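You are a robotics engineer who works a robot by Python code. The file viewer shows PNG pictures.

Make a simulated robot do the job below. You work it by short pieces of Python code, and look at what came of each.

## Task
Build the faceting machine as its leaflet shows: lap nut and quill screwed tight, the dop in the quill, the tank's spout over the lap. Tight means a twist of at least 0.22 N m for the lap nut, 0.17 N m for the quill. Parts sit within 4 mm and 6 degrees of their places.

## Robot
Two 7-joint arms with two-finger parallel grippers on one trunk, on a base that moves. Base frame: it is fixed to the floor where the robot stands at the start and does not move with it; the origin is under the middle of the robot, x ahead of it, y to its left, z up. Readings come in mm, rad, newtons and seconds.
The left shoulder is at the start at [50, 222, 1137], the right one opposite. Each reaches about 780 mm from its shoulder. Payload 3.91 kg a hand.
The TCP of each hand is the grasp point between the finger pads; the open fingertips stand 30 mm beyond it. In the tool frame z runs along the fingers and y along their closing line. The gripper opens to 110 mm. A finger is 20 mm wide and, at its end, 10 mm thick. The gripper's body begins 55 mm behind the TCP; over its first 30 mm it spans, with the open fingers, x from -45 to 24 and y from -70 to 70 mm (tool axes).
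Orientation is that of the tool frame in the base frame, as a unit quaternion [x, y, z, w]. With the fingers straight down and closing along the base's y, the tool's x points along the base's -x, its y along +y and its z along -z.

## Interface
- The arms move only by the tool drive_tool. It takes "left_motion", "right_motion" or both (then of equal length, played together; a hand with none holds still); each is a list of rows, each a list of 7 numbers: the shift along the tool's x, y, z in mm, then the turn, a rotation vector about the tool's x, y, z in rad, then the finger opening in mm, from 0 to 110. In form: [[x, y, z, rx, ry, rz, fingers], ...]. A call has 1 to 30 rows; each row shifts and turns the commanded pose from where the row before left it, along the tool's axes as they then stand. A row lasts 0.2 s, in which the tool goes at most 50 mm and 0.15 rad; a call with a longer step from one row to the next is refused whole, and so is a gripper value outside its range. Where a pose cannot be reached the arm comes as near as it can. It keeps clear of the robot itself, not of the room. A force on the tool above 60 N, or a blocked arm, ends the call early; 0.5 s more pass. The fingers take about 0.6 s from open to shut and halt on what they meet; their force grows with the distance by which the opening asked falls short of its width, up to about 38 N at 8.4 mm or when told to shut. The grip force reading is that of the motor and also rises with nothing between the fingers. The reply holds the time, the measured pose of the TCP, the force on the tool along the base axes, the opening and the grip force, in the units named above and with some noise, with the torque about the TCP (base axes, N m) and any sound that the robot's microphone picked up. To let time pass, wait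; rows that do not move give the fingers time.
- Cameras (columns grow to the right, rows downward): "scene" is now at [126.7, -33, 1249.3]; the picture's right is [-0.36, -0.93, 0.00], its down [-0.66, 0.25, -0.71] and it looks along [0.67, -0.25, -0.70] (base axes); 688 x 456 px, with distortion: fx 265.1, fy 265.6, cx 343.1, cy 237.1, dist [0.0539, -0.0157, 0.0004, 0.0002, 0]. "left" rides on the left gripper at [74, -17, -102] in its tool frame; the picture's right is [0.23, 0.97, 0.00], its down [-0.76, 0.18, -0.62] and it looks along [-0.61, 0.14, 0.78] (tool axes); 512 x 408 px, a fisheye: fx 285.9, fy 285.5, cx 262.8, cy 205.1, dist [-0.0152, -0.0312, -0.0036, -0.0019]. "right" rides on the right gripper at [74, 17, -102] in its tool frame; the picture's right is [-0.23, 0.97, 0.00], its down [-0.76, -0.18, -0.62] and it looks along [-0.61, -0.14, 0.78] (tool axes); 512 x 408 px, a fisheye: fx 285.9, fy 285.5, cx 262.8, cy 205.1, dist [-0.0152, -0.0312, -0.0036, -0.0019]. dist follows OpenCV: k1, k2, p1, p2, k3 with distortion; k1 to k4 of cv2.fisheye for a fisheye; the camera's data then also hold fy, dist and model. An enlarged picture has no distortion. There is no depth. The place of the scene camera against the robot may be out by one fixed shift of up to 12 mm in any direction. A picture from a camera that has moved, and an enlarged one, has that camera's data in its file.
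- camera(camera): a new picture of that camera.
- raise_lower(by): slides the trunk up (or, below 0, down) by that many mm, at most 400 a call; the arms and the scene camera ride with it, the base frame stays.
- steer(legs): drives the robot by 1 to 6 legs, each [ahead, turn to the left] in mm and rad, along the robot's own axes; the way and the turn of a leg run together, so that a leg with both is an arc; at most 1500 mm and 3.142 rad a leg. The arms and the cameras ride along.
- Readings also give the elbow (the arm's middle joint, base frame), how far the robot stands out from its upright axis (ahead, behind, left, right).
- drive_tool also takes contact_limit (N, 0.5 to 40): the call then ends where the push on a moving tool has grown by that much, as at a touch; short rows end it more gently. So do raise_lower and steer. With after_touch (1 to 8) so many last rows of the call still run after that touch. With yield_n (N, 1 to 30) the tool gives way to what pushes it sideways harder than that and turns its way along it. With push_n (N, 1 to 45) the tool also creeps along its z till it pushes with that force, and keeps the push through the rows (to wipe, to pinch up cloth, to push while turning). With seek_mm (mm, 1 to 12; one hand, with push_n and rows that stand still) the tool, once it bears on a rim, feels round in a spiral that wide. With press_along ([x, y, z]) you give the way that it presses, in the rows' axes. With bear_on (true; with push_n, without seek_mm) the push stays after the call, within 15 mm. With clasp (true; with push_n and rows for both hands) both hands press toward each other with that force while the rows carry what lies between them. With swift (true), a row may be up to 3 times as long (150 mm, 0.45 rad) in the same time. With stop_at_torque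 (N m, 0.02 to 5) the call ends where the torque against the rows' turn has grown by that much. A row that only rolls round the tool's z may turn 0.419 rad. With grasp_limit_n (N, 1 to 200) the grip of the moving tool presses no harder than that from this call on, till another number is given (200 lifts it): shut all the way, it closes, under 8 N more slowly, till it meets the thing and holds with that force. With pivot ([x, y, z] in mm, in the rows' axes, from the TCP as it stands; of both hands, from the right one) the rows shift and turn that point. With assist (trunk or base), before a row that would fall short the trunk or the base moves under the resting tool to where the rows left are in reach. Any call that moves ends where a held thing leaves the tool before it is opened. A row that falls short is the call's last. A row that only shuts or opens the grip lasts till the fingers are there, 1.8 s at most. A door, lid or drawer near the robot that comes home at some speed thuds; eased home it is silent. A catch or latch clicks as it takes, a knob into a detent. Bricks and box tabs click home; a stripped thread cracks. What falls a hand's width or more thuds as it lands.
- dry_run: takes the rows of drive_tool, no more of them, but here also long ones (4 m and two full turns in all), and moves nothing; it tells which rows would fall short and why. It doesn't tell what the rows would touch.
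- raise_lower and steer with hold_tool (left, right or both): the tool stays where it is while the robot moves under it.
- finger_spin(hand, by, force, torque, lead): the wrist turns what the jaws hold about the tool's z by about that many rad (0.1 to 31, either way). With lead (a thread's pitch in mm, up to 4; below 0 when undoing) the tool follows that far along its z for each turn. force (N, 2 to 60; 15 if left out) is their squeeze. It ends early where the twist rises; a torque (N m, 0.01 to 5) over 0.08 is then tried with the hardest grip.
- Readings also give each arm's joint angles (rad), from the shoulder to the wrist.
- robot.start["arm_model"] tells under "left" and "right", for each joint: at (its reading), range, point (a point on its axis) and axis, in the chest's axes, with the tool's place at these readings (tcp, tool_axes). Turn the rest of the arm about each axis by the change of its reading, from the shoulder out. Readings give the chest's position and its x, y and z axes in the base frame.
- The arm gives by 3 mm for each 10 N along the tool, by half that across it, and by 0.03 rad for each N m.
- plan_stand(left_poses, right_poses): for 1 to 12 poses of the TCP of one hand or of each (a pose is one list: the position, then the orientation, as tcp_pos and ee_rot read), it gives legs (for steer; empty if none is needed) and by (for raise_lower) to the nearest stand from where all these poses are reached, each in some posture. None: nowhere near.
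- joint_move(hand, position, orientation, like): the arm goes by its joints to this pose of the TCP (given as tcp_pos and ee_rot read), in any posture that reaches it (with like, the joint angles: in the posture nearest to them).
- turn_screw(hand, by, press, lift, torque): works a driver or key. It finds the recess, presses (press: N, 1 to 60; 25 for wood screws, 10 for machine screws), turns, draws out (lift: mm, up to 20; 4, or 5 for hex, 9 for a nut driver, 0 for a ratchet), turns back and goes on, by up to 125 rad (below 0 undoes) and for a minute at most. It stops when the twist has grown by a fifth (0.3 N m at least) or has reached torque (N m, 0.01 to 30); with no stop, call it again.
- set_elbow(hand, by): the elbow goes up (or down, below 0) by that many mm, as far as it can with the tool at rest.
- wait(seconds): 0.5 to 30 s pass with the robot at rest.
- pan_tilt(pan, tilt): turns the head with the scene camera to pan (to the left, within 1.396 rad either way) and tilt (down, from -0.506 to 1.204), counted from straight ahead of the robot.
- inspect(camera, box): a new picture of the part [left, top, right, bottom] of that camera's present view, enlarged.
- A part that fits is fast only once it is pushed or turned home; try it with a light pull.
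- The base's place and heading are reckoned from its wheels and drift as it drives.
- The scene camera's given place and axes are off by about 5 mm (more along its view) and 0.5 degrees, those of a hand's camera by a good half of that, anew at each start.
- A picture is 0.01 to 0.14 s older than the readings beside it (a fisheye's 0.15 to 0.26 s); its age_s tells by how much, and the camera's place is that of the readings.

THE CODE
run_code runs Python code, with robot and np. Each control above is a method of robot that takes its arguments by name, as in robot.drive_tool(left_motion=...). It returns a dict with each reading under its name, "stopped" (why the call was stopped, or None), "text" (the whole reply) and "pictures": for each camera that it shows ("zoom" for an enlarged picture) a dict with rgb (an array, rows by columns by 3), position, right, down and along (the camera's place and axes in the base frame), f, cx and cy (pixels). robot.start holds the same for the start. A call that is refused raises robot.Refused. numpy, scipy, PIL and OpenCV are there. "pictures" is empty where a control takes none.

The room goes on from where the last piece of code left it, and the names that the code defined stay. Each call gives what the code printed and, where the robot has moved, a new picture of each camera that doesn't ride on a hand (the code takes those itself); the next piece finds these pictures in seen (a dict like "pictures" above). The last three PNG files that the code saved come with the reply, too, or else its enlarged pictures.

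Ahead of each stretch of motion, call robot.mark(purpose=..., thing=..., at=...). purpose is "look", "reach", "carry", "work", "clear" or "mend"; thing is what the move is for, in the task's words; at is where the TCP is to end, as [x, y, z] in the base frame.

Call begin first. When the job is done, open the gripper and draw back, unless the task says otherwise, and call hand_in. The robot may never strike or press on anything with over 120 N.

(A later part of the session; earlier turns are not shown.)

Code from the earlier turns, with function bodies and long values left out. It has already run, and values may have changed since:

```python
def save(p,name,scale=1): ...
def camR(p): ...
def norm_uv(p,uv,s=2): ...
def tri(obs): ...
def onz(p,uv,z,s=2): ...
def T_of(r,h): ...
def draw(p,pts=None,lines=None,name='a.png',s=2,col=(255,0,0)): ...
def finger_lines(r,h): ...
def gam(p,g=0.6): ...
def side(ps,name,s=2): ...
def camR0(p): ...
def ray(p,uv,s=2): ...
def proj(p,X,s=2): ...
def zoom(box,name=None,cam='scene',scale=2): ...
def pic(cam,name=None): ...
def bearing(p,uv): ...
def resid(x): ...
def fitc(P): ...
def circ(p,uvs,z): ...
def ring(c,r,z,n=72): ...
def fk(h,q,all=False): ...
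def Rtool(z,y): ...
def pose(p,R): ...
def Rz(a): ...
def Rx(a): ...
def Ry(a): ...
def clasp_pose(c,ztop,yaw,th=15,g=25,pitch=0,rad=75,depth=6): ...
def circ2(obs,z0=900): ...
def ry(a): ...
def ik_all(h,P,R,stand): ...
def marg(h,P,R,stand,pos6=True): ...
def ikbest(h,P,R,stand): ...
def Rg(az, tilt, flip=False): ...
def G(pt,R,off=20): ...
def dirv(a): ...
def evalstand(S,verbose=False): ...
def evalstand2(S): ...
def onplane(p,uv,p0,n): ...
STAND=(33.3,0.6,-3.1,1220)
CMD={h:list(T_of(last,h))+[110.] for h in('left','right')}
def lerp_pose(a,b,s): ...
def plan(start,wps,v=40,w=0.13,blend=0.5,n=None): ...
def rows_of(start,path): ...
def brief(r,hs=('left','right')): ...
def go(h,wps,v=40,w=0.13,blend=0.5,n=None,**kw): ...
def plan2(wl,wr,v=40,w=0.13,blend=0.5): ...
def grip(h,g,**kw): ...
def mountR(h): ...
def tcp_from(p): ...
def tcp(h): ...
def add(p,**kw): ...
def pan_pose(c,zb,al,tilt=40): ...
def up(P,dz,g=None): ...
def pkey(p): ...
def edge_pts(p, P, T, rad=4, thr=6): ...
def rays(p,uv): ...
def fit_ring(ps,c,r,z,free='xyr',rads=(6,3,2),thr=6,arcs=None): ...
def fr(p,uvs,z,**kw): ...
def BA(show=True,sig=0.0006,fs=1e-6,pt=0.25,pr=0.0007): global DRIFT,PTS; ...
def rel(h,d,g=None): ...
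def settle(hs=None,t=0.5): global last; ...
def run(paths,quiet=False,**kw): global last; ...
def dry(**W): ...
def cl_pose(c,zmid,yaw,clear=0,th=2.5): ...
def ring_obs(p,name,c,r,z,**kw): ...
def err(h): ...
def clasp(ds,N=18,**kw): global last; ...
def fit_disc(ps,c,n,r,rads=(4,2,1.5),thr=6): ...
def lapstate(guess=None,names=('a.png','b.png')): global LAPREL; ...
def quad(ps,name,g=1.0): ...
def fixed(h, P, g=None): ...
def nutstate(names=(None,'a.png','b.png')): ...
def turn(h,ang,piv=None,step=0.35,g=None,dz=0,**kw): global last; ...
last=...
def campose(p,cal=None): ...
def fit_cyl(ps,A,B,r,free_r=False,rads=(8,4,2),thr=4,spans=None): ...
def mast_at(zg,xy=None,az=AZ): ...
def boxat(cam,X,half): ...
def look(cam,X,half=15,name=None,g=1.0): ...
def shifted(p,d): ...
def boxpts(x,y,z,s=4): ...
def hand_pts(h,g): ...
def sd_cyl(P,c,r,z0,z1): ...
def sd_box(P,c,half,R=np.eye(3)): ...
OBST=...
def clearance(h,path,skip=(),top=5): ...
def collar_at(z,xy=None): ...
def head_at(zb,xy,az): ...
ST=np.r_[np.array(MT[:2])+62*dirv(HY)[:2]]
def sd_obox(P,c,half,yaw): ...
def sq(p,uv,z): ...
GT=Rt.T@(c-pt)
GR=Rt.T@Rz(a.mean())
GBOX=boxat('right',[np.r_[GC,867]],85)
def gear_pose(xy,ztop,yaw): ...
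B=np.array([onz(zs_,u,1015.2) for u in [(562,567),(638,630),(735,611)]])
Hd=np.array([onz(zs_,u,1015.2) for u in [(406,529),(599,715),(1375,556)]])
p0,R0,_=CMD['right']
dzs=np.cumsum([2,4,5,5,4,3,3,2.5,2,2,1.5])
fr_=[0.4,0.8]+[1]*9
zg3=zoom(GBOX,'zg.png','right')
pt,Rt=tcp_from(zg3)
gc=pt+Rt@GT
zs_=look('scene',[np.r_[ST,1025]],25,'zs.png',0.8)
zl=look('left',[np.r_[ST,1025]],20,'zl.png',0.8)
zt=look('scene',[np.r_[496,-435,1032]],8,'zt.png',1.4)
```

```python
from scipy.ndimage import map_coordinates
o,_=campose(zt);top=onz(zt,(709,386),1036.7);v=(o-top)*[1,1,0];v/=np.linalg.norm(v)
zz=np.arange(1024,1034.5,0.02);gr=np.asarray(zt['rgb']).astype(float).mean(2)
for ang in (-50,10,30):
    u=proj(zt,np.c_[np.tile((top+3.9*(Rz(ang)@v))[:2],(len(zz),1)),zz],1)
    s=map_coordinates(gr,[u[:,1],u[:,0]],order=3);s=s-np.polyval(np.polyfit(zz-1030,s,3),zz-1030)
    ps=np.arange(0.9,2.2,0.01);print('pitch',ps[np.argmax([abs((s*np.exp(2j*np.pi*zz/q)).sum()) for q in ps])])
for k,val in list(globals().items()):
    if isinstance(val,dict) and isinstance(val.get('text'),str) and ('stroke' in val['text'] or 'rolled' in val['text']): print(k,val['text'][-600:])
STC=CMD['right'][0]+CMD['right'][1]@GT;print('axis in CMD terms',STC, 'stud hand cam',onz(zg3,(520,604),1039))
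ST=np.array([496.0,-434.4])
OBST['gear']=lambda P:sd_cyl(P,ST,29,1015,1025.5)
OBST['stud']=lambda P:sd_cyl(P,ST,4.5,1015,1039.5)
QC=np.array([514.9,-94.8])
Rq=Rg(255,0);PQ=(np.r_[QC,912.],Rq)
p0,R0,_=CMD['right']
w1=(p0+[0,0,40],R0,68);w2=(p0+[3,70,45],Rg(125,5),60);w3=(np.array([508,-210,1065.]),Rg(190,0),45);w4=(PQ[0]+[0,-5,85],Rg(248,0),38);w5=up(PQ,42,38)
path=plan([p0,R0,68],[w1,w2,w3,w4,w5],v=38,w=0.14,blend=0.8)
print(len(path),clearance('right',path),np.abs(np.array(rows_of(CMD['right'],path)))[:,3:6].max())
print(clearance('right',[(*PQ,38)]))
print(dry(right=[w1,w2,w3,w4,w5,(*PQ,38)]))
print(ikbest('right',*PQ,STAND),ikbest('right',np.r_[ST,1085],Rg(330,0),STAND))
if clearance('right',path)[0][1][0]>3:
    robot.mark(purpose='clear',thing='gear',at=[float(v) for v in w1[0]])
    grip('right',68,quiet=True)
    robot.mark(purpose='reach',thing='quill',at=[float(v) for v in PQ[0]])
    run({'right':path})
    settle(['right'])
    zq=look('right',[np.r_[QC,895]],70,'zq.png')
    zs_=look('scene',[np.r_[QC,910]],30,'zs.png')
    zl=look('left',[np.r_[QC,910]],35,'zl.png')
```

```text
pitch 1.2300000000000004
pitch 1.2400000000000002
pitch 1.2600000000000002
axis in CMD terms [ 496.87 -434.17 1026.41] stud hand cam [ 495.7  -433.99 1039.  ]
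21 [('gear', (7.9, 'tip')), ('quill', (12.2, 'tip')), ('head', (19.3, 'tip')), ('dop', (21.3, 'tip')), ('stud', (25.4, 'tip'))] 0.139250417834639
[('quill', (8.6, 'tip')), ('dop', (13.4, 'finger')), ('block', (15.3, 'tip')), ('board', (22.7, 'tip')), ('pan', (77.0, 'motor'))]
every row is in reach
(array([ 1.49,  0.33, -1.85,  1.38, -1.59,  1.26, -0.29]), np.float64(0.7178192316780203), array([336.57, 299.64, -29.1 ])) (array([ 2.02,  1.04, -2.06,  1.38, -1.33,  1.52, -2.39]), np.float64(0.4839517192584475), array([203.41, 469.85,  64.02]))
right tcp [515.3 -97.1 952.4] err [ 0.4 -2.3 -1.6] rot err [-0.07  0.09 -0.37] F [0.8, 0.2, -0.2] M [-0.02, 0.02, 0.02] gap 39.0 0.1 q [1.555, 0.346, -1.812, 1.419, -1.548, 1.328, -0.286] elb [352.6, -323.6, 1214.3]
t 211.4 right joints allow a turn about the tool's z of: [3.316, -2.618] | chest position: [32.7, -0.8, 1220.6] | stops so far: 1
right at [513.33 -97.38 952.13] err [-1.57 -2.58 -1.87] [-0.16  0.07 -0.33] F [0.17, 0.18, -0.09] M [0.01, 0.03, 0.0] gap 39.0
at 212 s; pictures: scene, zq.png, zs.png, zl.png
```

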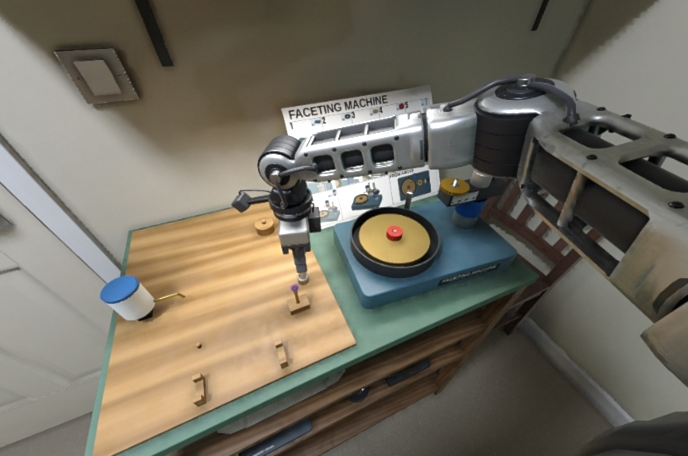

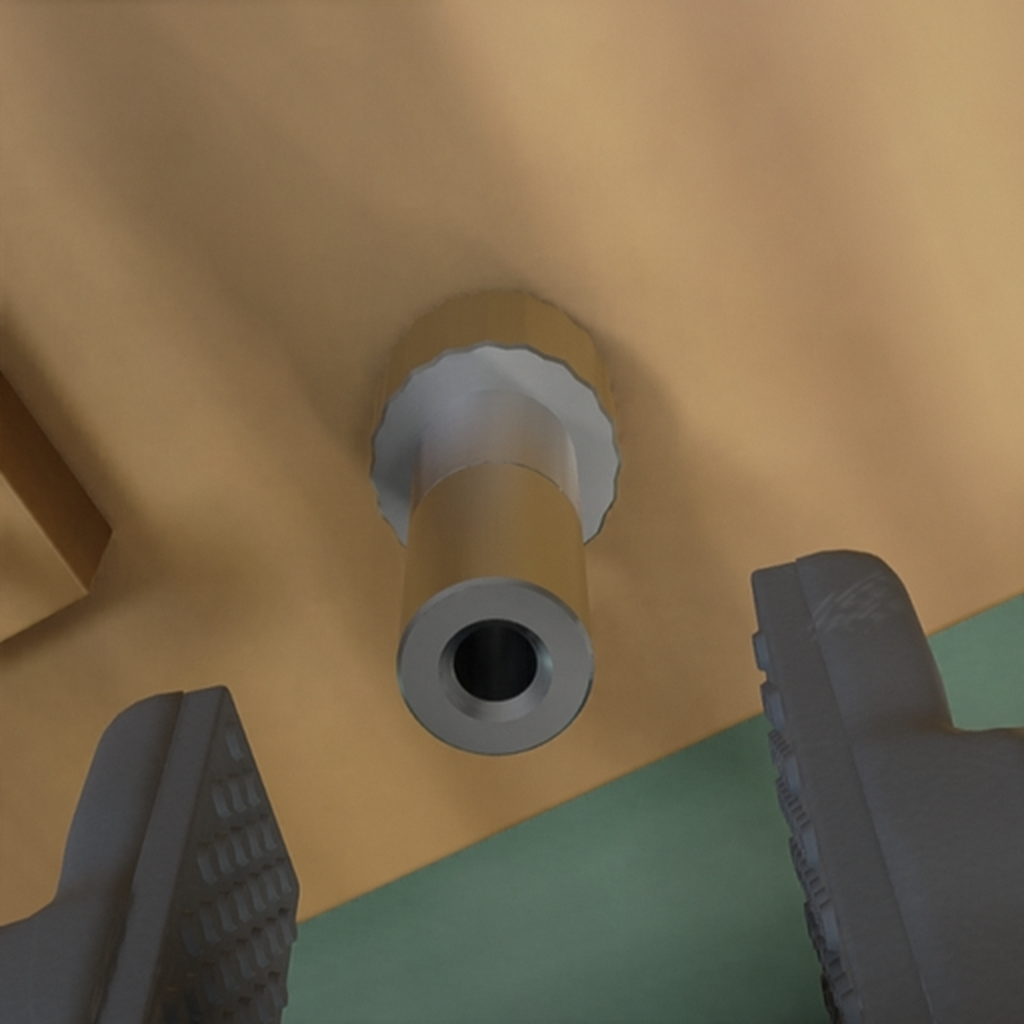

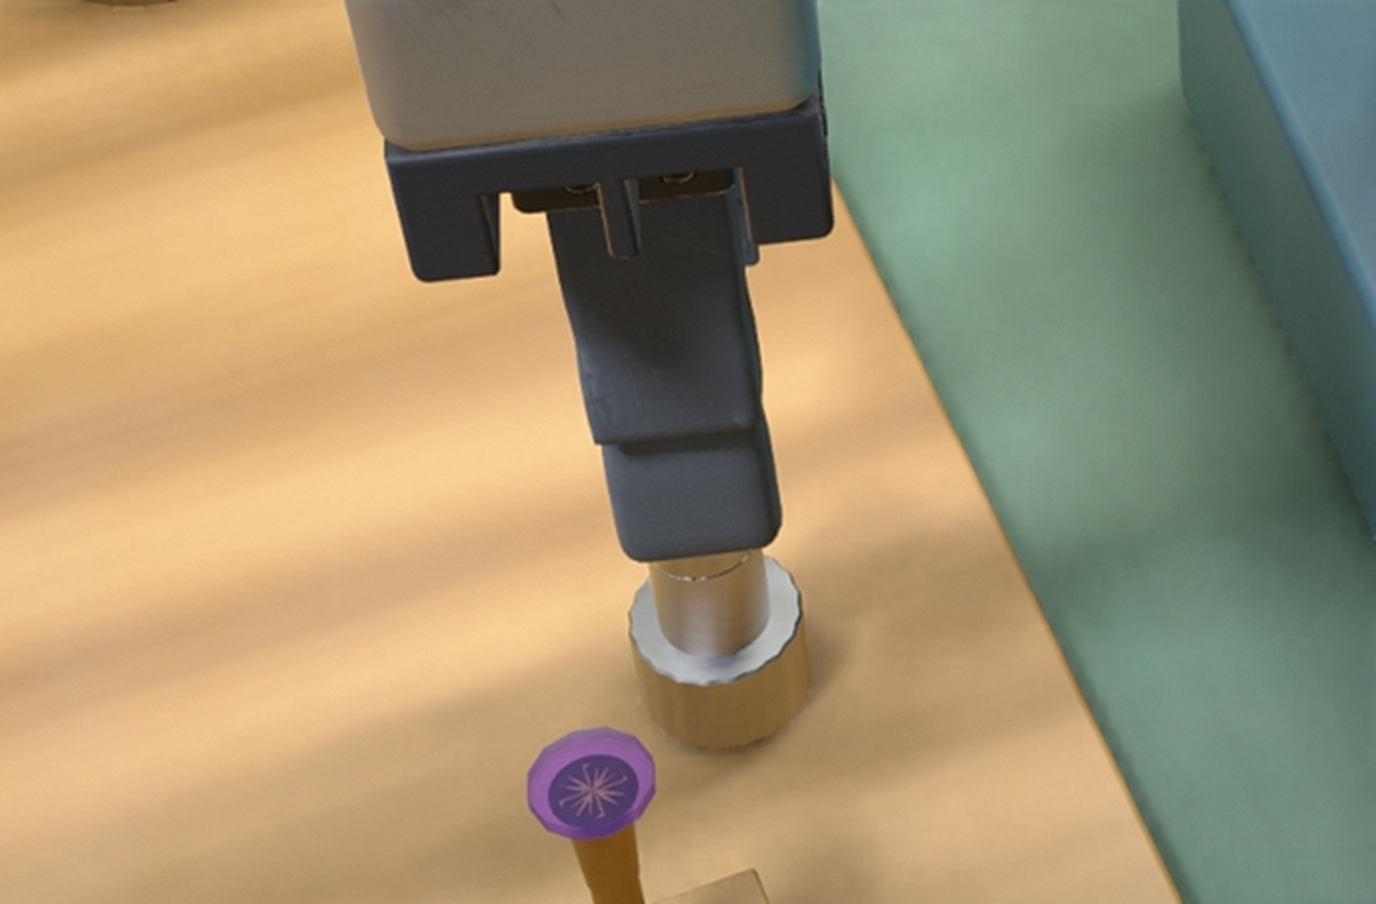

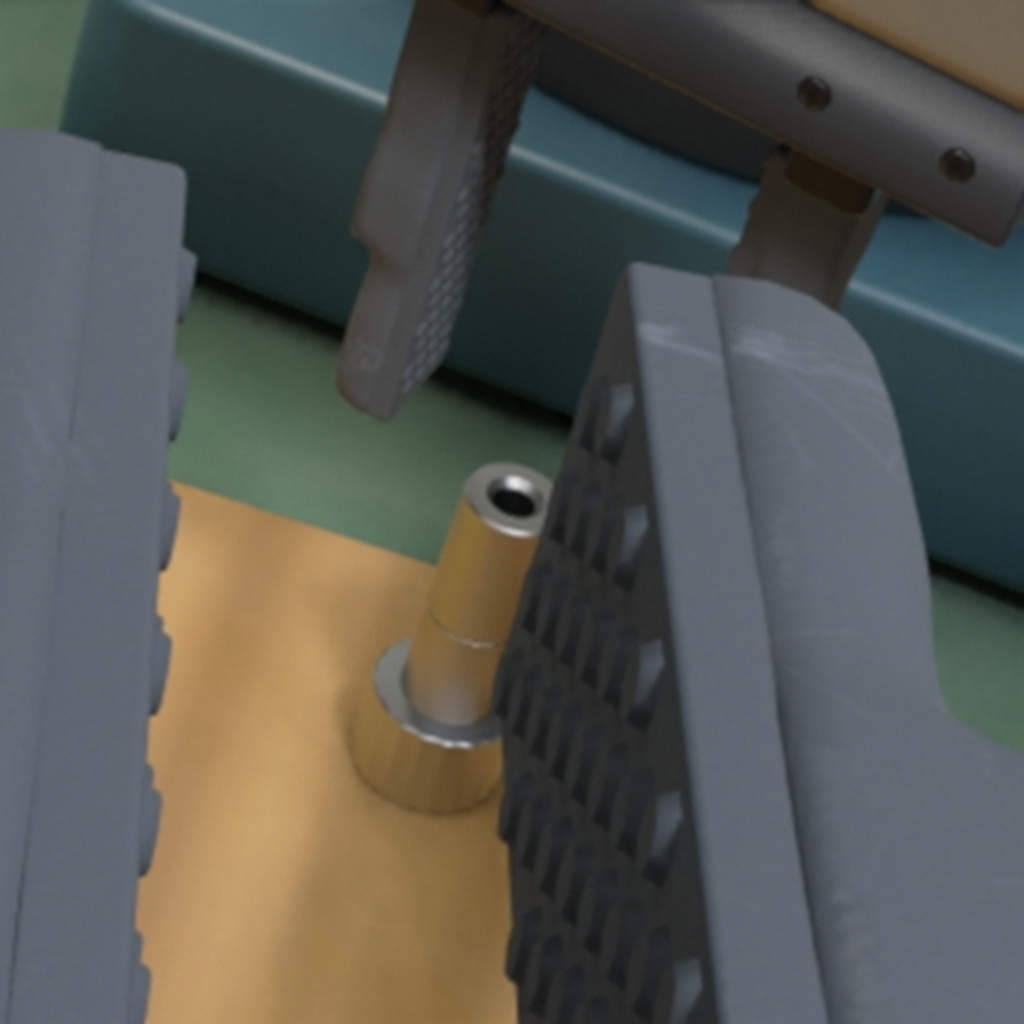

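```python
pt,Rt=tcp_from(zq);print(pt,[np.round(tcp('right')[0],2) for i in range(3)])
for z in (915,916,917): print(z,fit_ring(zq,onz(zq,(496,668),z),8,z-0.4,free='xyr',rads=(4,2,2)),fit_ring(zq,onz(zq,(496,670),z),4.6,z,free='xyr',rads=(3,2,2),thr=3),fit_ring(zq,onz(zq,(496,661),z-1.3),3.4,z-1.3,free='xyr',rads=(3,2,2),thr=3))
for z in (873,874,875,876): print(z,fit_ring(zq,onz(zq,(496,461),z),12.4,z,free='xyr',rads=(4,2,2),arcs=[(-40,205)]))
print(fit_ring(zs_,QC,12.4,875,free='xyr',rads=(8,4,2),arcs=[(60,290)]))
for z in (859,859.5): print('bottom',[np.round(onz(zq,u,z),1) for u in ((496,290),(430,310),(560,308))])
# near finger: outer face mid in the scene picture
for u in ((596,440),(757,425),(632,558),(770,545)):
    o,d=ray(zs_,u);o2=Rt.T@(o-pt);d2=Rt.T@d
    yy=np.sign(o2[1])*(19.5+(17 if u[1]<500 else 8));print(u,o2+d2*(yy-o2[1])/d2[1])
print('quill in tool',Rt.T@(np.r_[QC,916]-pt))
```

```text
[513.33 -97.38 952.13] [array([513.33, -97.38, 952.13]), array([513.33, -97.38, 952.13]), array([513.33, -97.38, 952.13])]
915 (array([513.43, -94.59, 914.6 ,   8.02]), 0.02, 114) (array([513.44, -94.6 , 915.  ,   4.61]), 0.02, 112) (array([513.62, -94.29, 913.7 ,   3.66]), 0.09, 99)
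916 (array([513.68, -94.13, 915.6 ,   7.96]), 0.02, 114) (array([513.69, -94.13, 916.  ,   4.58]), 0.02, 112) (array([513.86, -93.83, 914.7 ,   3.64]), 0.09, 100)
917 (array([513.93, -93.67, 916.6 ,   7.9 ]), 0.02, 114) (array([513.94, -93.67, 917.  ,   4.54]), 0.02, 112) (array([514.11, -93.38, 915.7 ,   3.61]), 0.09, 100)
873 (array([513.43, -94.42, 873.  ,  11.98]), 0.12, 59)
874 (array([513.62, -94.06, 874.  ,  11.91]), 0.11, 59)
875 (array([513.83, -93.73, 875.  ,  11.83]), 0.11, 60)
876 (array([514.02, -93.38, 876.  ,  11.76]), 0.11, 60)
(array([514.43, -94.38, 875.  ,  12.07]), 0.12, 76)
bottom [array([519.8, -83.4, 859. ]), array([513. , -81.9, 859. ]), array([524.6, -88. , 859. ])]
bottom [array([519.8, -83.2, 859.5]), array([513.1, -81.8, 859.5]), array([524.6, -87.8, 859.5])]
(596, 440) [  9.76 -36.5   -6.82]
(757, 425) [ -9.66 -36.5   -6.03]
(632, 558) [  9.5  -27.5   27.87]
(770, 545) [ -8.19 -27.5   28.67]
quill in tool [ 3.02  0.85 36.12]
at 212 s; pictures: none, as the robot has not moved
```

```python
QC=np.array([513.5,-94.45])
robot.mark(purpose='reach',thing='quill',at=[513.5,-94.45,911.5])
go('right',[(np.r_[QC+[1.0,1.6],912.3],Rq,28)],v=12,quiet=True)
settle(['right'])
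zq2=look('right',[np.r_[QC,895]],80,'zq.png')
pt,Rt=tcp_from(zq2)
f1=fit_ring(zq2,QC,8,914.9,free='xy',rads=(12,6,3));print(f1)
f1=fit_ring(zq2,f1[0],8,914.9,free='xyz',rads=(3,2,2));print(f1,'in tool',Rt.T@(f1[0][:3]-pt))
f2=fit_ring(zq2,f1[0],12,872.8,free='xy',rads=(6,3,2),arcs=[(-40,205)]);print(f2,'in tool',Rt.T@(f2[0][:3]-pt))
draw(zq2,lines=[ring(f1[0],8,f1[0][2]),ring(f2[0],12,f2[0][2])],name='zq.png')
zs_=look('scene',[np.r_[QC,895]],30,'zs.png')
```

```text
right at [514.74 -95.87 912.26] err [ 0.24 -3.02 -0.04] [-0.2   0.19 -0.31] F [0.09, -0.33, 0.13] M [-0.02, -0.02, 0.01] gap 28.9
(array([511.53, -95.03, 914.9 ,   8.  ]), 0.21, 48)
(array([511.33, -95.47, 914.42,   8.  ]), 0.14, 38) in tool [-0.53 -3.4  -2.15]
(array([510.67, -96.11, 872.8 ,  12.  ]), 0.08, 20) in tool [-1.14 -3.77 39.47]
at 214 s; pictures: scene, zq.png, zs.png
```

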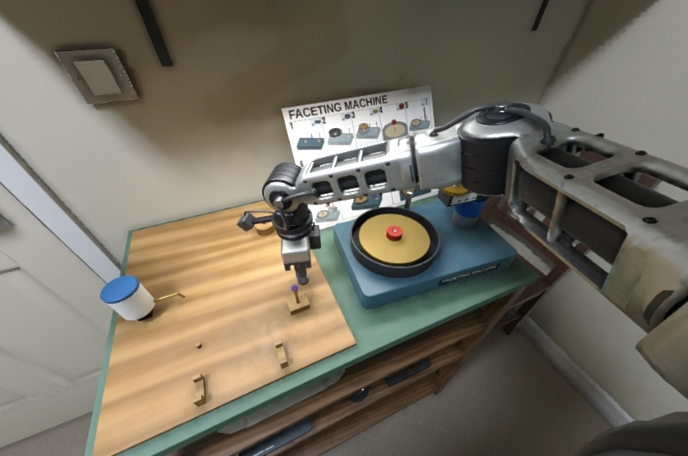

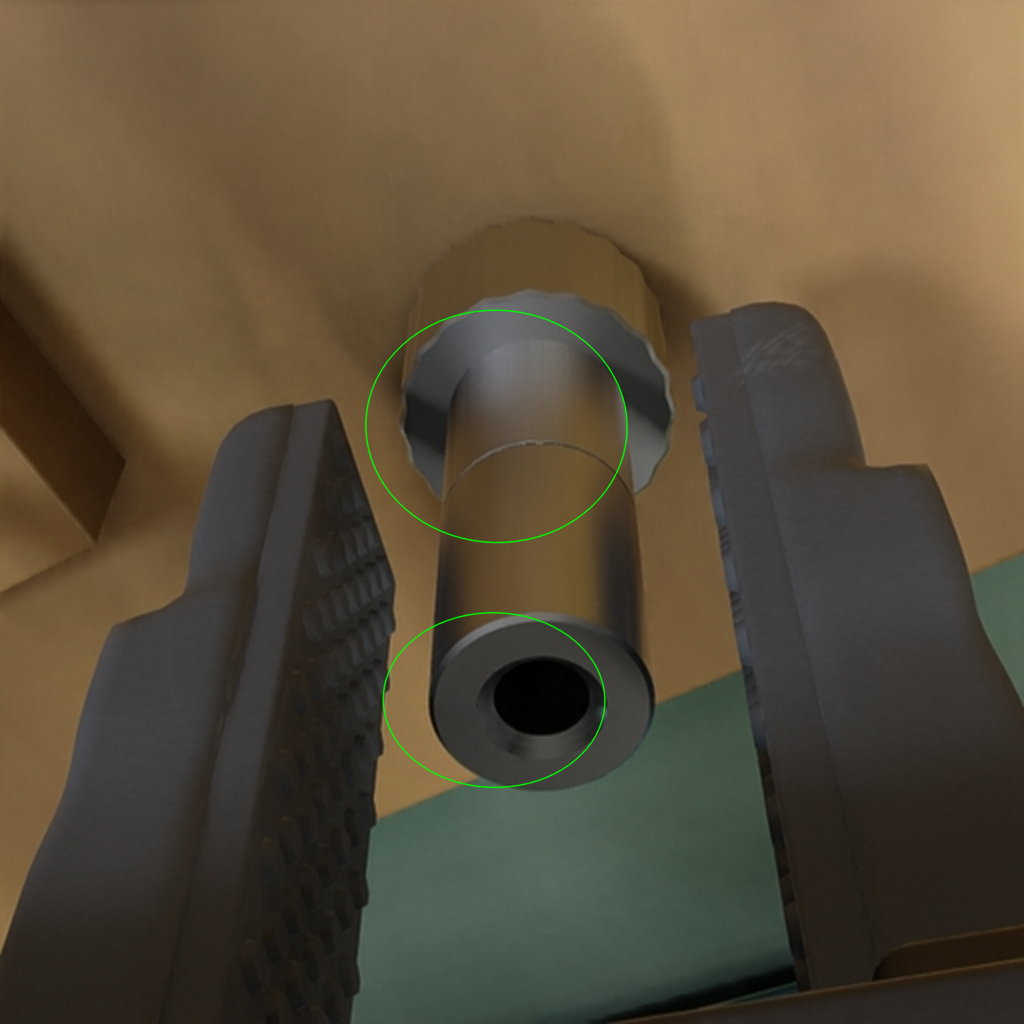

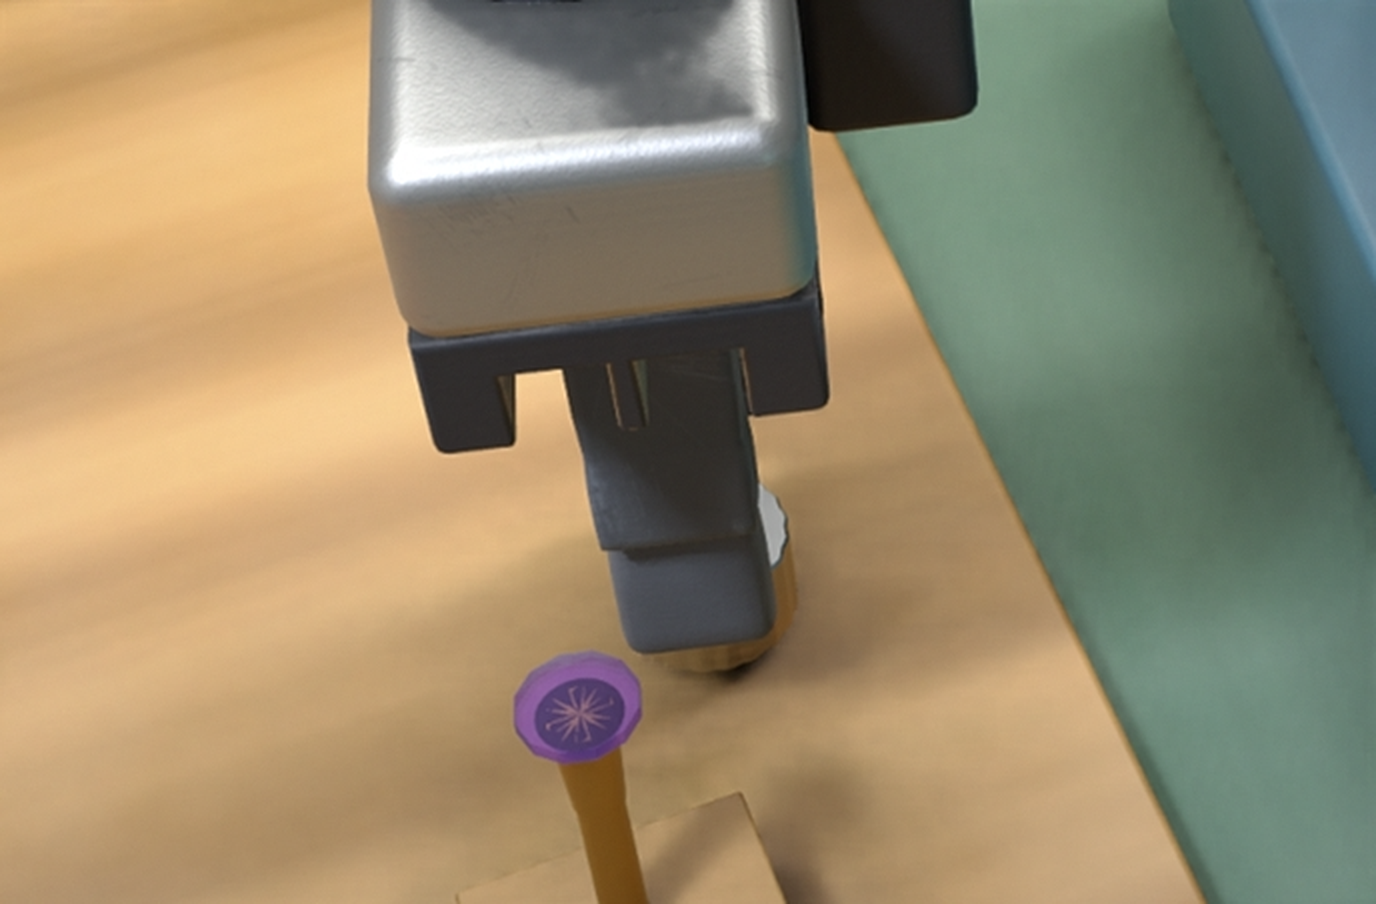

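```python
f1=fit_ring(zq2,onz(zq2,(543,702),914.9),8,914.9,free='xyz',rads=(5,3,2));print(f1,'in tool',Rt.T@(f1[0][:3]-pt))
f2=fit_ring(zq2,onz(zq2,(538,409),873),12,873,free='xyz',rads=(5,3,2),arcs=[(-40,205)]);print(f2,'in tool',Rt.T@(f2[0][:3]-pt))
draw(zq2,lines=[ring(f1[0],8,f1[0][2]),ring(f2[0],12,f2[0][2])]+[np.array([[10,s*14.45,-20],[10,s*14.45,30],[-10,s*14.45,30],[-10,s*14.45,-20]])@Rt.T+pt for s in (1,-1)],name='zq.png')
for u in ((331,400),(395,583),(693,322)):
    o,d=ray(zq2,u);o2=Rt.T@(o-pt);d2=Rt.T@d;print(u,o2+d2*(30-o2[2])/d2[2],o2+d2*(29-o2[2])/d2[2])
```

```text
(array([515.08, -95.72, 916.63,   8.  ]), 0.02, 116) in tool [ 0.21  0.27 -4.37]
(array([515.01, -95.68, 874.29,  12.  ]), 0.1, 73) in tool [ 0.42  0.29 37.97]
(331, 400) [  9.95 -15.34  30.  ] [ 10.43 -15.1   29.  ]
(395, 583) [ -9.13 -15.12  30.  ] [ -8.5  -14.88  29.  ]
(693, 322) [ 9.97 15.62 30.  ] [10.45 15.61 29.  ]
at 214 s; pictures: zq.png
```

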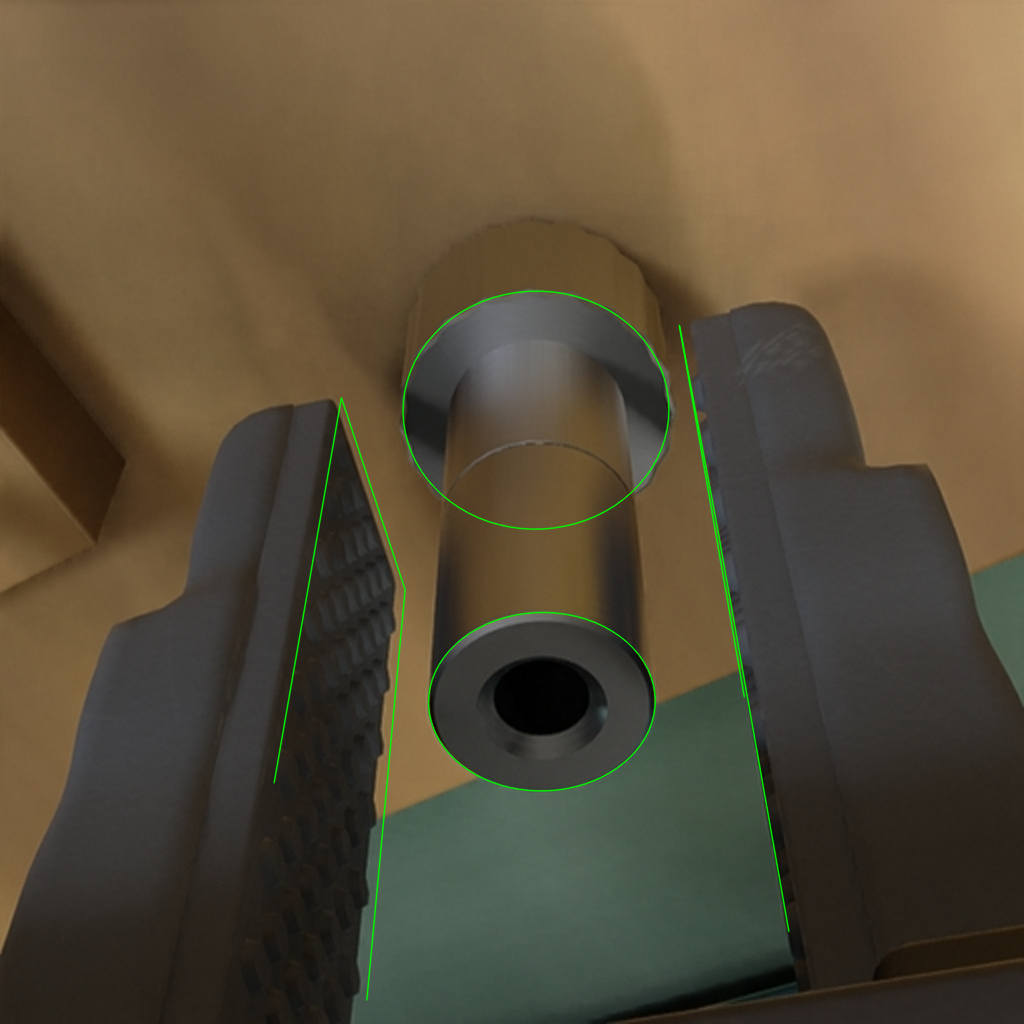

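```python
QBOX=boxat('right',[np.r_[QC,895]],80)
Rp=Rg(335,0);HQ=(np.array([496.5,-434.2,1097.]),Rp)
p0,R0,_=CMD['right']
w1=(p0+[0,0,45],R0,0);w2=(p0+[0,-25,130],Rg(270,0),0);w3=(np.array([502,-320,1112.]),Rg(320,0),0);w4=up(HQ,10,0)
path=plan([p0,R0,0],[w1,w2,w3,w4,(*HQ,0)],v=32,blend=0.8)
print(len(path),clearance('right',path,skip=('quill',)));print([(round(p[1]),round(p[2]-51)) for p,R,g in path])
print(dry(right=[w1,w2,w3,w4,(*HQ,0),up(HQ,-22)]))
grip('right',0,quiet=True)
print(last['right_finger_gap'],last['right_finger_force'])
robot.mark(purpose='carry',thing='quill',at=[496.5,-434.2,1083.])
run({'right':path})
settle(['right'])
zq3=zoom(QBOX,'zq.png','right')
zs_=look('scene',[np.r_[ST,1045]],25,'zs.png',0.8)
zl=look('left',[np.r_[ST,1045]],20,'zl.png',0.8)
```

```text
17 [('stud', (27.5, 'tip')), ('mast', (28.8, 'finger')), ('dop', (31.4, 'finger')), ('board', (34.4, 'tip')), ('block', (36.9, 'tip'))]
[(-93, 873), (-95, 899), (-100, 929), (-109, 958), (-122, 982), (-144, 999), (-172, 1010), (-200, 1020), (-229, 1030), (-258, 1039), (-286, 1049), (-316, 1056), (-345, 1059), (-376, 1058), (-405, 1056), (-426, 1050), (-434, 1046)]
every row is in reach
15.4 38.0
right tcp [ 494.9 -438.2 1095. ] err [-1.6 -4.  -2. ] rot err [-0.05 -0.22  0.18] F [-0.4, 0.2, -0.9] M [0.02, -0.04, -0.06] gap 15.4 38.3 q [1.806, 1.079, -1.702, 1.377, -1.478, 1.665, -2.464] elb [208.9, -485.6, 1252.4]
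t 218.2 right joints allow a turn about the tool's z of: [5.411, -0.524] | chest position: [33.6, -0.4, 1220.6] | stops so far: 1
right at [ 494.74 -436.24 1096.16] err [-1.76 -2.04 -0.84] [-0.11 -0.25 -0.08] F [-0.09, 0.32, -1.03] M [0.0, 0.04, 0.03] gap 15.4
at 219 s; pictures: scene, zq.png, zs.png, zl.png
```

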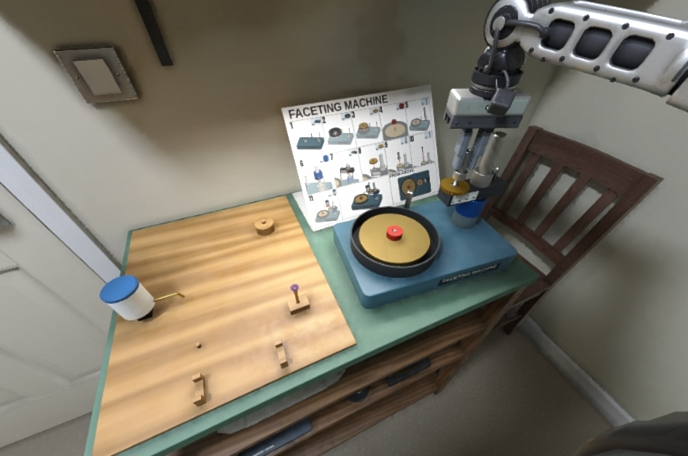

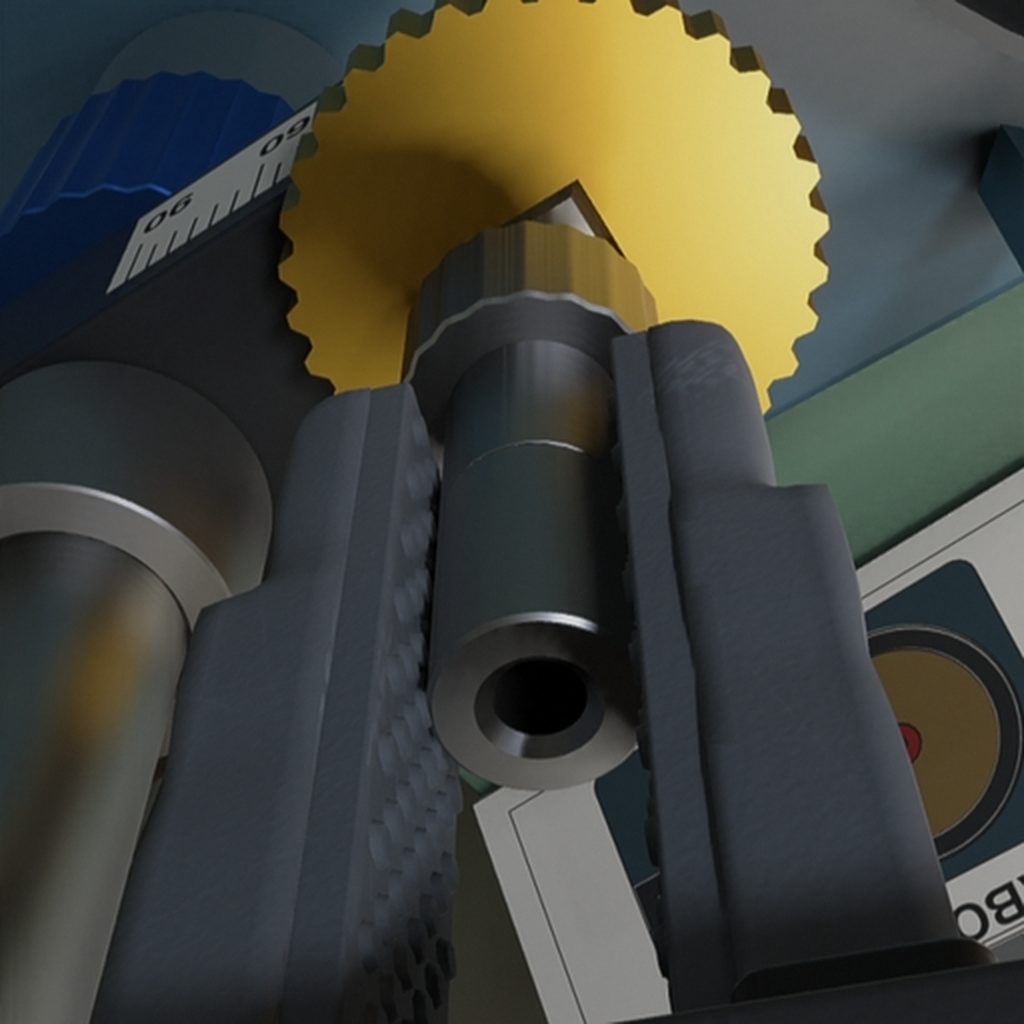

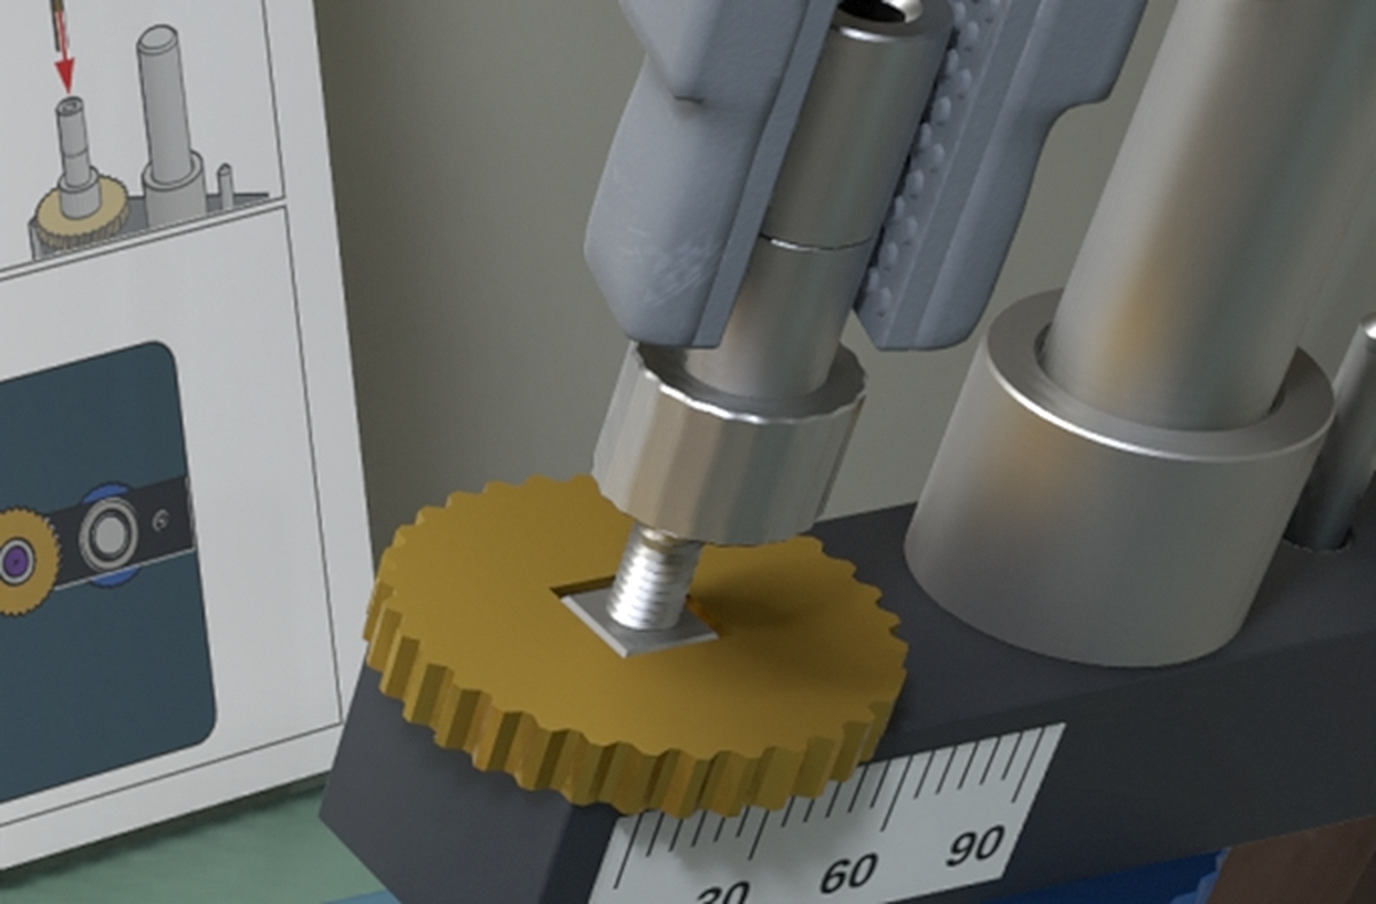

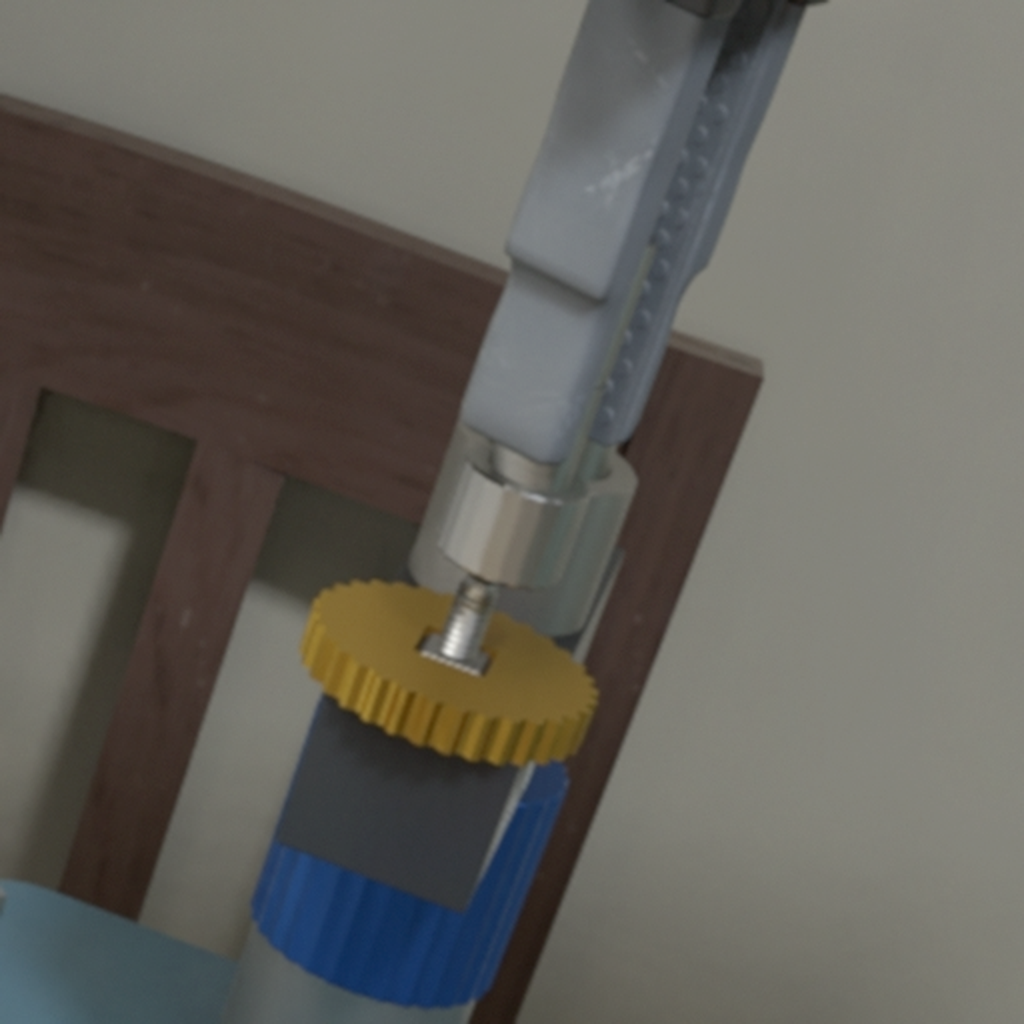

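```python
pt,Rt=tcp_from(zq3)
teeth=[(306,365),(288,320),(279,269),(280,219),(291,170),(312,125),(342,86),(380,56),(423,31),(470,17),(520,3),(771,394),(799,357),(819,315),(829,271),(828,224),(818,178)]
for z in (1023,1024,1025,1026):
    print(z,circ(zq3,[teeth[i] for i in (0,1,2,3,11,12,13,14)],z),onz(zq3,(577,179),z))
# scene: quill bottom ring and stud
fa=fit_ring(zs_,onz(zs_,(707,484),1043.5),12,1043.5,free='xy',rads=(8,4,2),arcs=[(45,215)]);print(fa)
fb=fit_ring(zl,onz(zl,(499,555),1043.5),12,1043.5,free='xy',rads=(6,3,2),arcs=[(5,175)],thr=3);print(fb)
fc=fit_ring([zs_,zl],fa[0],12,1043.5,free='xyz',rads=(8,4,2),arcs=[(45,215),(5,175)],thr=3);print('both',fc)
sc=fit_cyl([zs_,zl],[496,-435,1026],[496,-435,1034],3.85,rads=(8,4,2));print('stud',sc)
print('stud foot',tri([(zs_,(644,610)),(zl,(456,650))]))
draw(zs_,lines=[ring(fc[0],12,fc[0][2]),ring(sc[0],3.9,1023),ring(sc[1],3.9,1034)],name='zs.png')
draw(zl,lines=[ring(fc[0],12,fc[0][2]),ring(sc[0],3.9,1023),ring(sc[1],3.9,1034)],name='zl.png')
print('quill bottom by hand',pt+Rt@[0.4,0.1,51.2])
```

```text
1023 (array([ 496.87, -434.75]), np.float64(29.49), 0.21) [ 490.89 -427.05 1023.  ]
1024 (array([ 496.51, -434.5 ]), np.float64(29.32), 0.21) [ 490.57 -426.84 1024.  ]
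1025 (array([ 496.15, -434.25]), np.float64(29.14), 0.21) [ 490.25 -426.64 1025.  ]
1026 (array([ 495.8, -434. ]), np.float64(28.97), 0.21) [ 489.92 -426.43 1026.  ]
(array([ 491.58, -433.47, 1043.5 ,   12.  ]), 0.17, 56)
(array([ 494.55, -429.29, 1043.5 ,   12.  ]), 0.18, 57)
both (array([ 494.17, -436.57, 1041.17,   12.  ]), 0.21, 113)
stud (array([ 497.86, -437.81, 1026.  ]), array([ 498.5 , -438.09, 1034.03]), 3.85, 0.07, 106)
stud foot (array([ 495.92, -435.57, 1023.91]), array([0.16, 0.16]))
quill bottom by hand [ 494.64 -436.08 1044.96]
at 219 s; pictures: zs.png, zl.png
```

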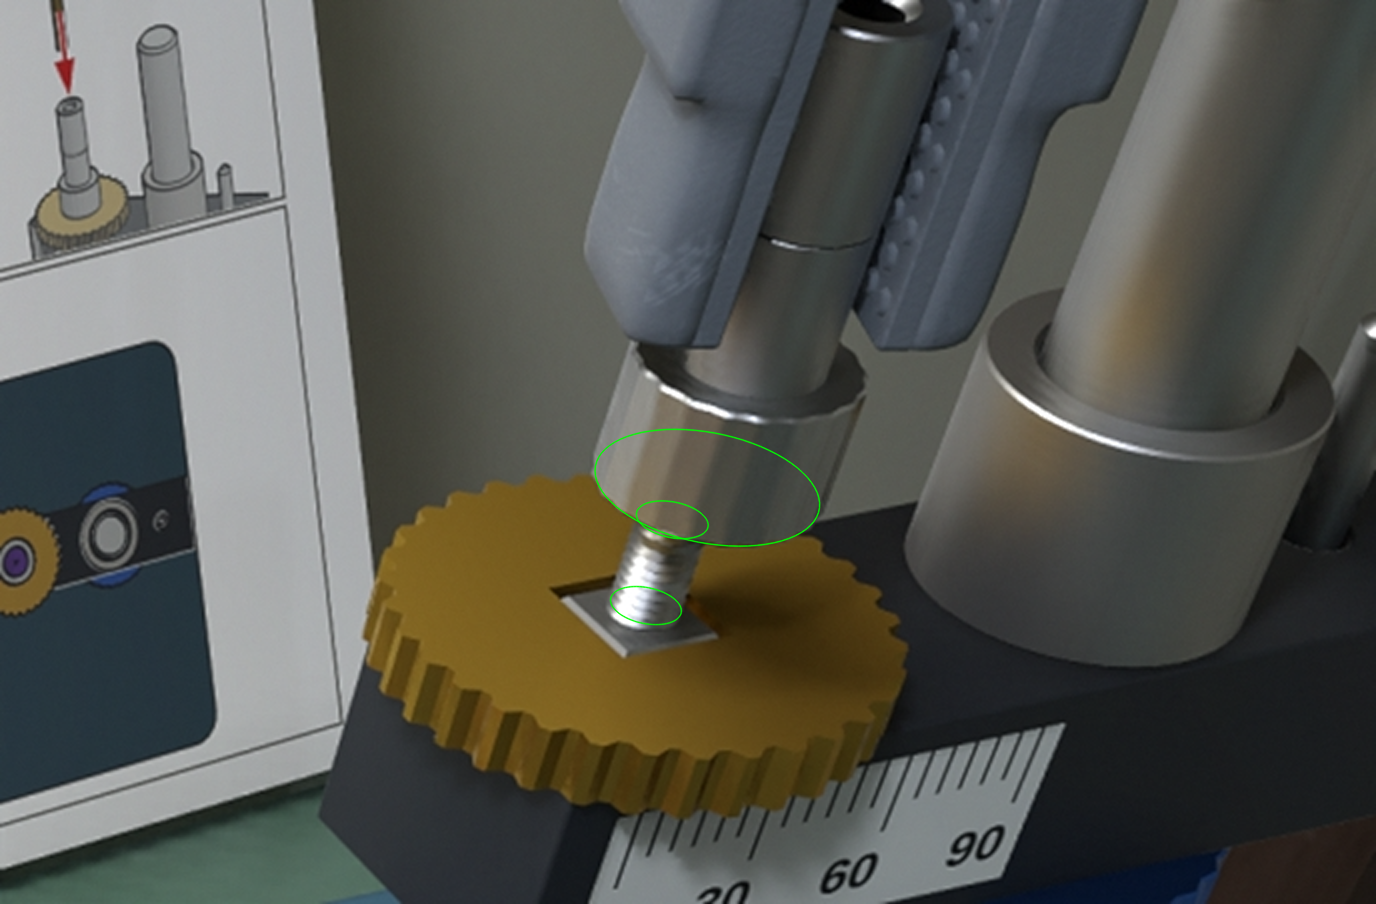

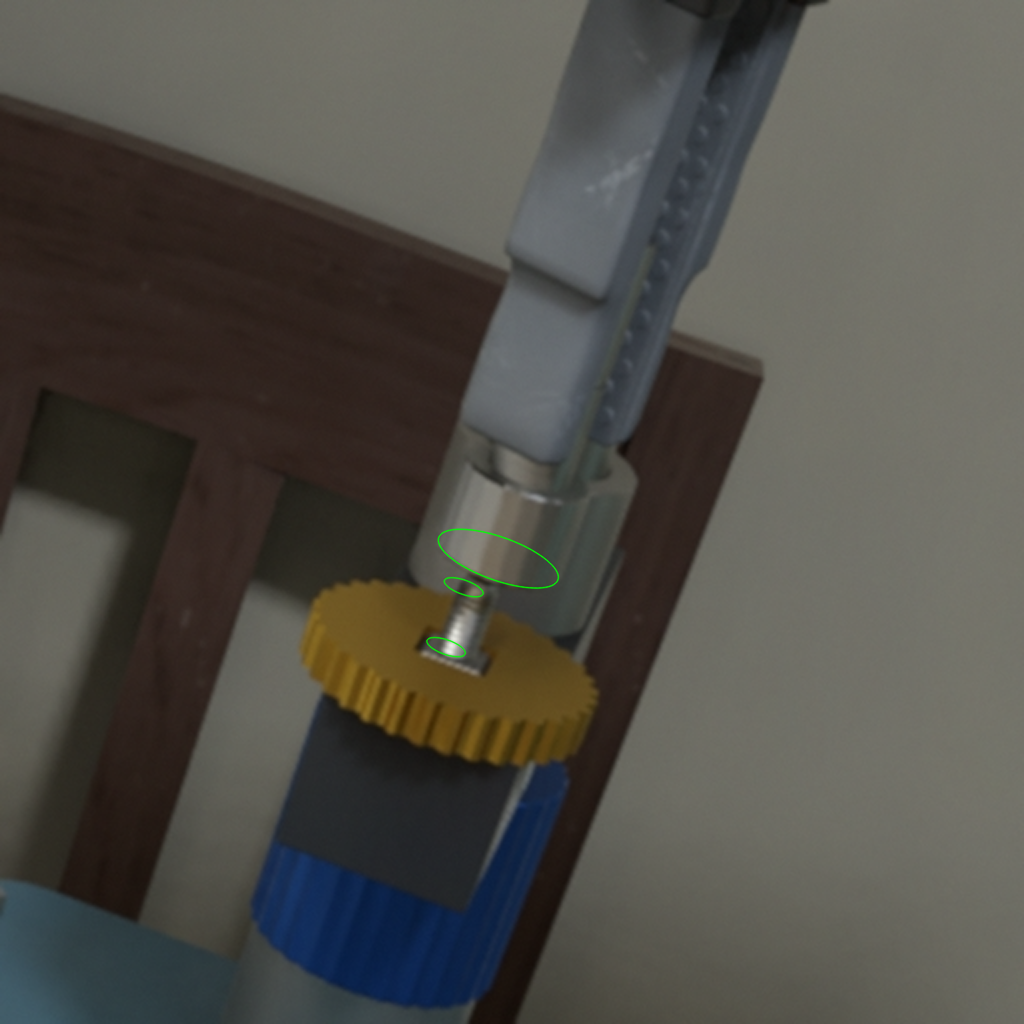

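```python
p0,R0,_=CMD['right']
dzs=np.cumsum([1,1.5,2,2.5,2.5,2.5,2.5,2,2,2]);fr_=[0.6]+[1]*9
print(dzs)
robot.mark(purpose='carry',thing='quill',at=[496.,-434.3,1083.])
r=run({'right':[(p0+np.array([1.5*f,1.6*f,-d]),R0,0) for d,f in zip(dzs,fr_)]},contact_limit=6)
settle(['right'])
zq3=zoom(QBOX,'zq.png','right');pt,Rt=tcp_from(zq3);print('quill bottom by hand',pt+Rt@[0.4,0.1,51.2])
zs_=look('scene',[np.r_[ST,1045]],25,'zs.png',0.8)
zl=look('left',[np.r_[ST,1045]],20,'zl.png',0.8)
```

```text
[ 1.   2.5  4.5  7.   9.5 12.  14.5 16.5 18.5 20.5]
right tcp [ 495.3 -435.7 1090.3] err [-2.7  -3.1  -0.29] rot err [-0.02 -0.11 -0.18] F [-0.6, -1.4, -1.3] M [-0.01, 0.01, 0.02] gap 15.4 37.9 q [1.794, 1.07, -1.7, 1.375, -1.482, 1.656, -2.457] elb [211.9, -484.7, 1255.4]
t 220.4 right joints allow a turn about the tool's z of: [5.411, -0.524] | chest position: [33.5, -0.4, 1220.5] | stops so far: 1 | stopped in row 6 (right hand): the force on the tool changed by as much as was asked; the commanded pose now lies on the row's line, as far along as the tool got
right at [ 497.69 -434.33 1090.66] err [-0.31 -1.73  0.07] [-0.06 -0.11 -0.07] F [-0.38, 0.04, -0.92] M [-0.01, 0.04, -0.02] gap 15.4
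quill bottom by hand [ 497.46 -434.13 1039.46]
at 221 s; pictures: scene, zq.png, zs.png, zl.png
```

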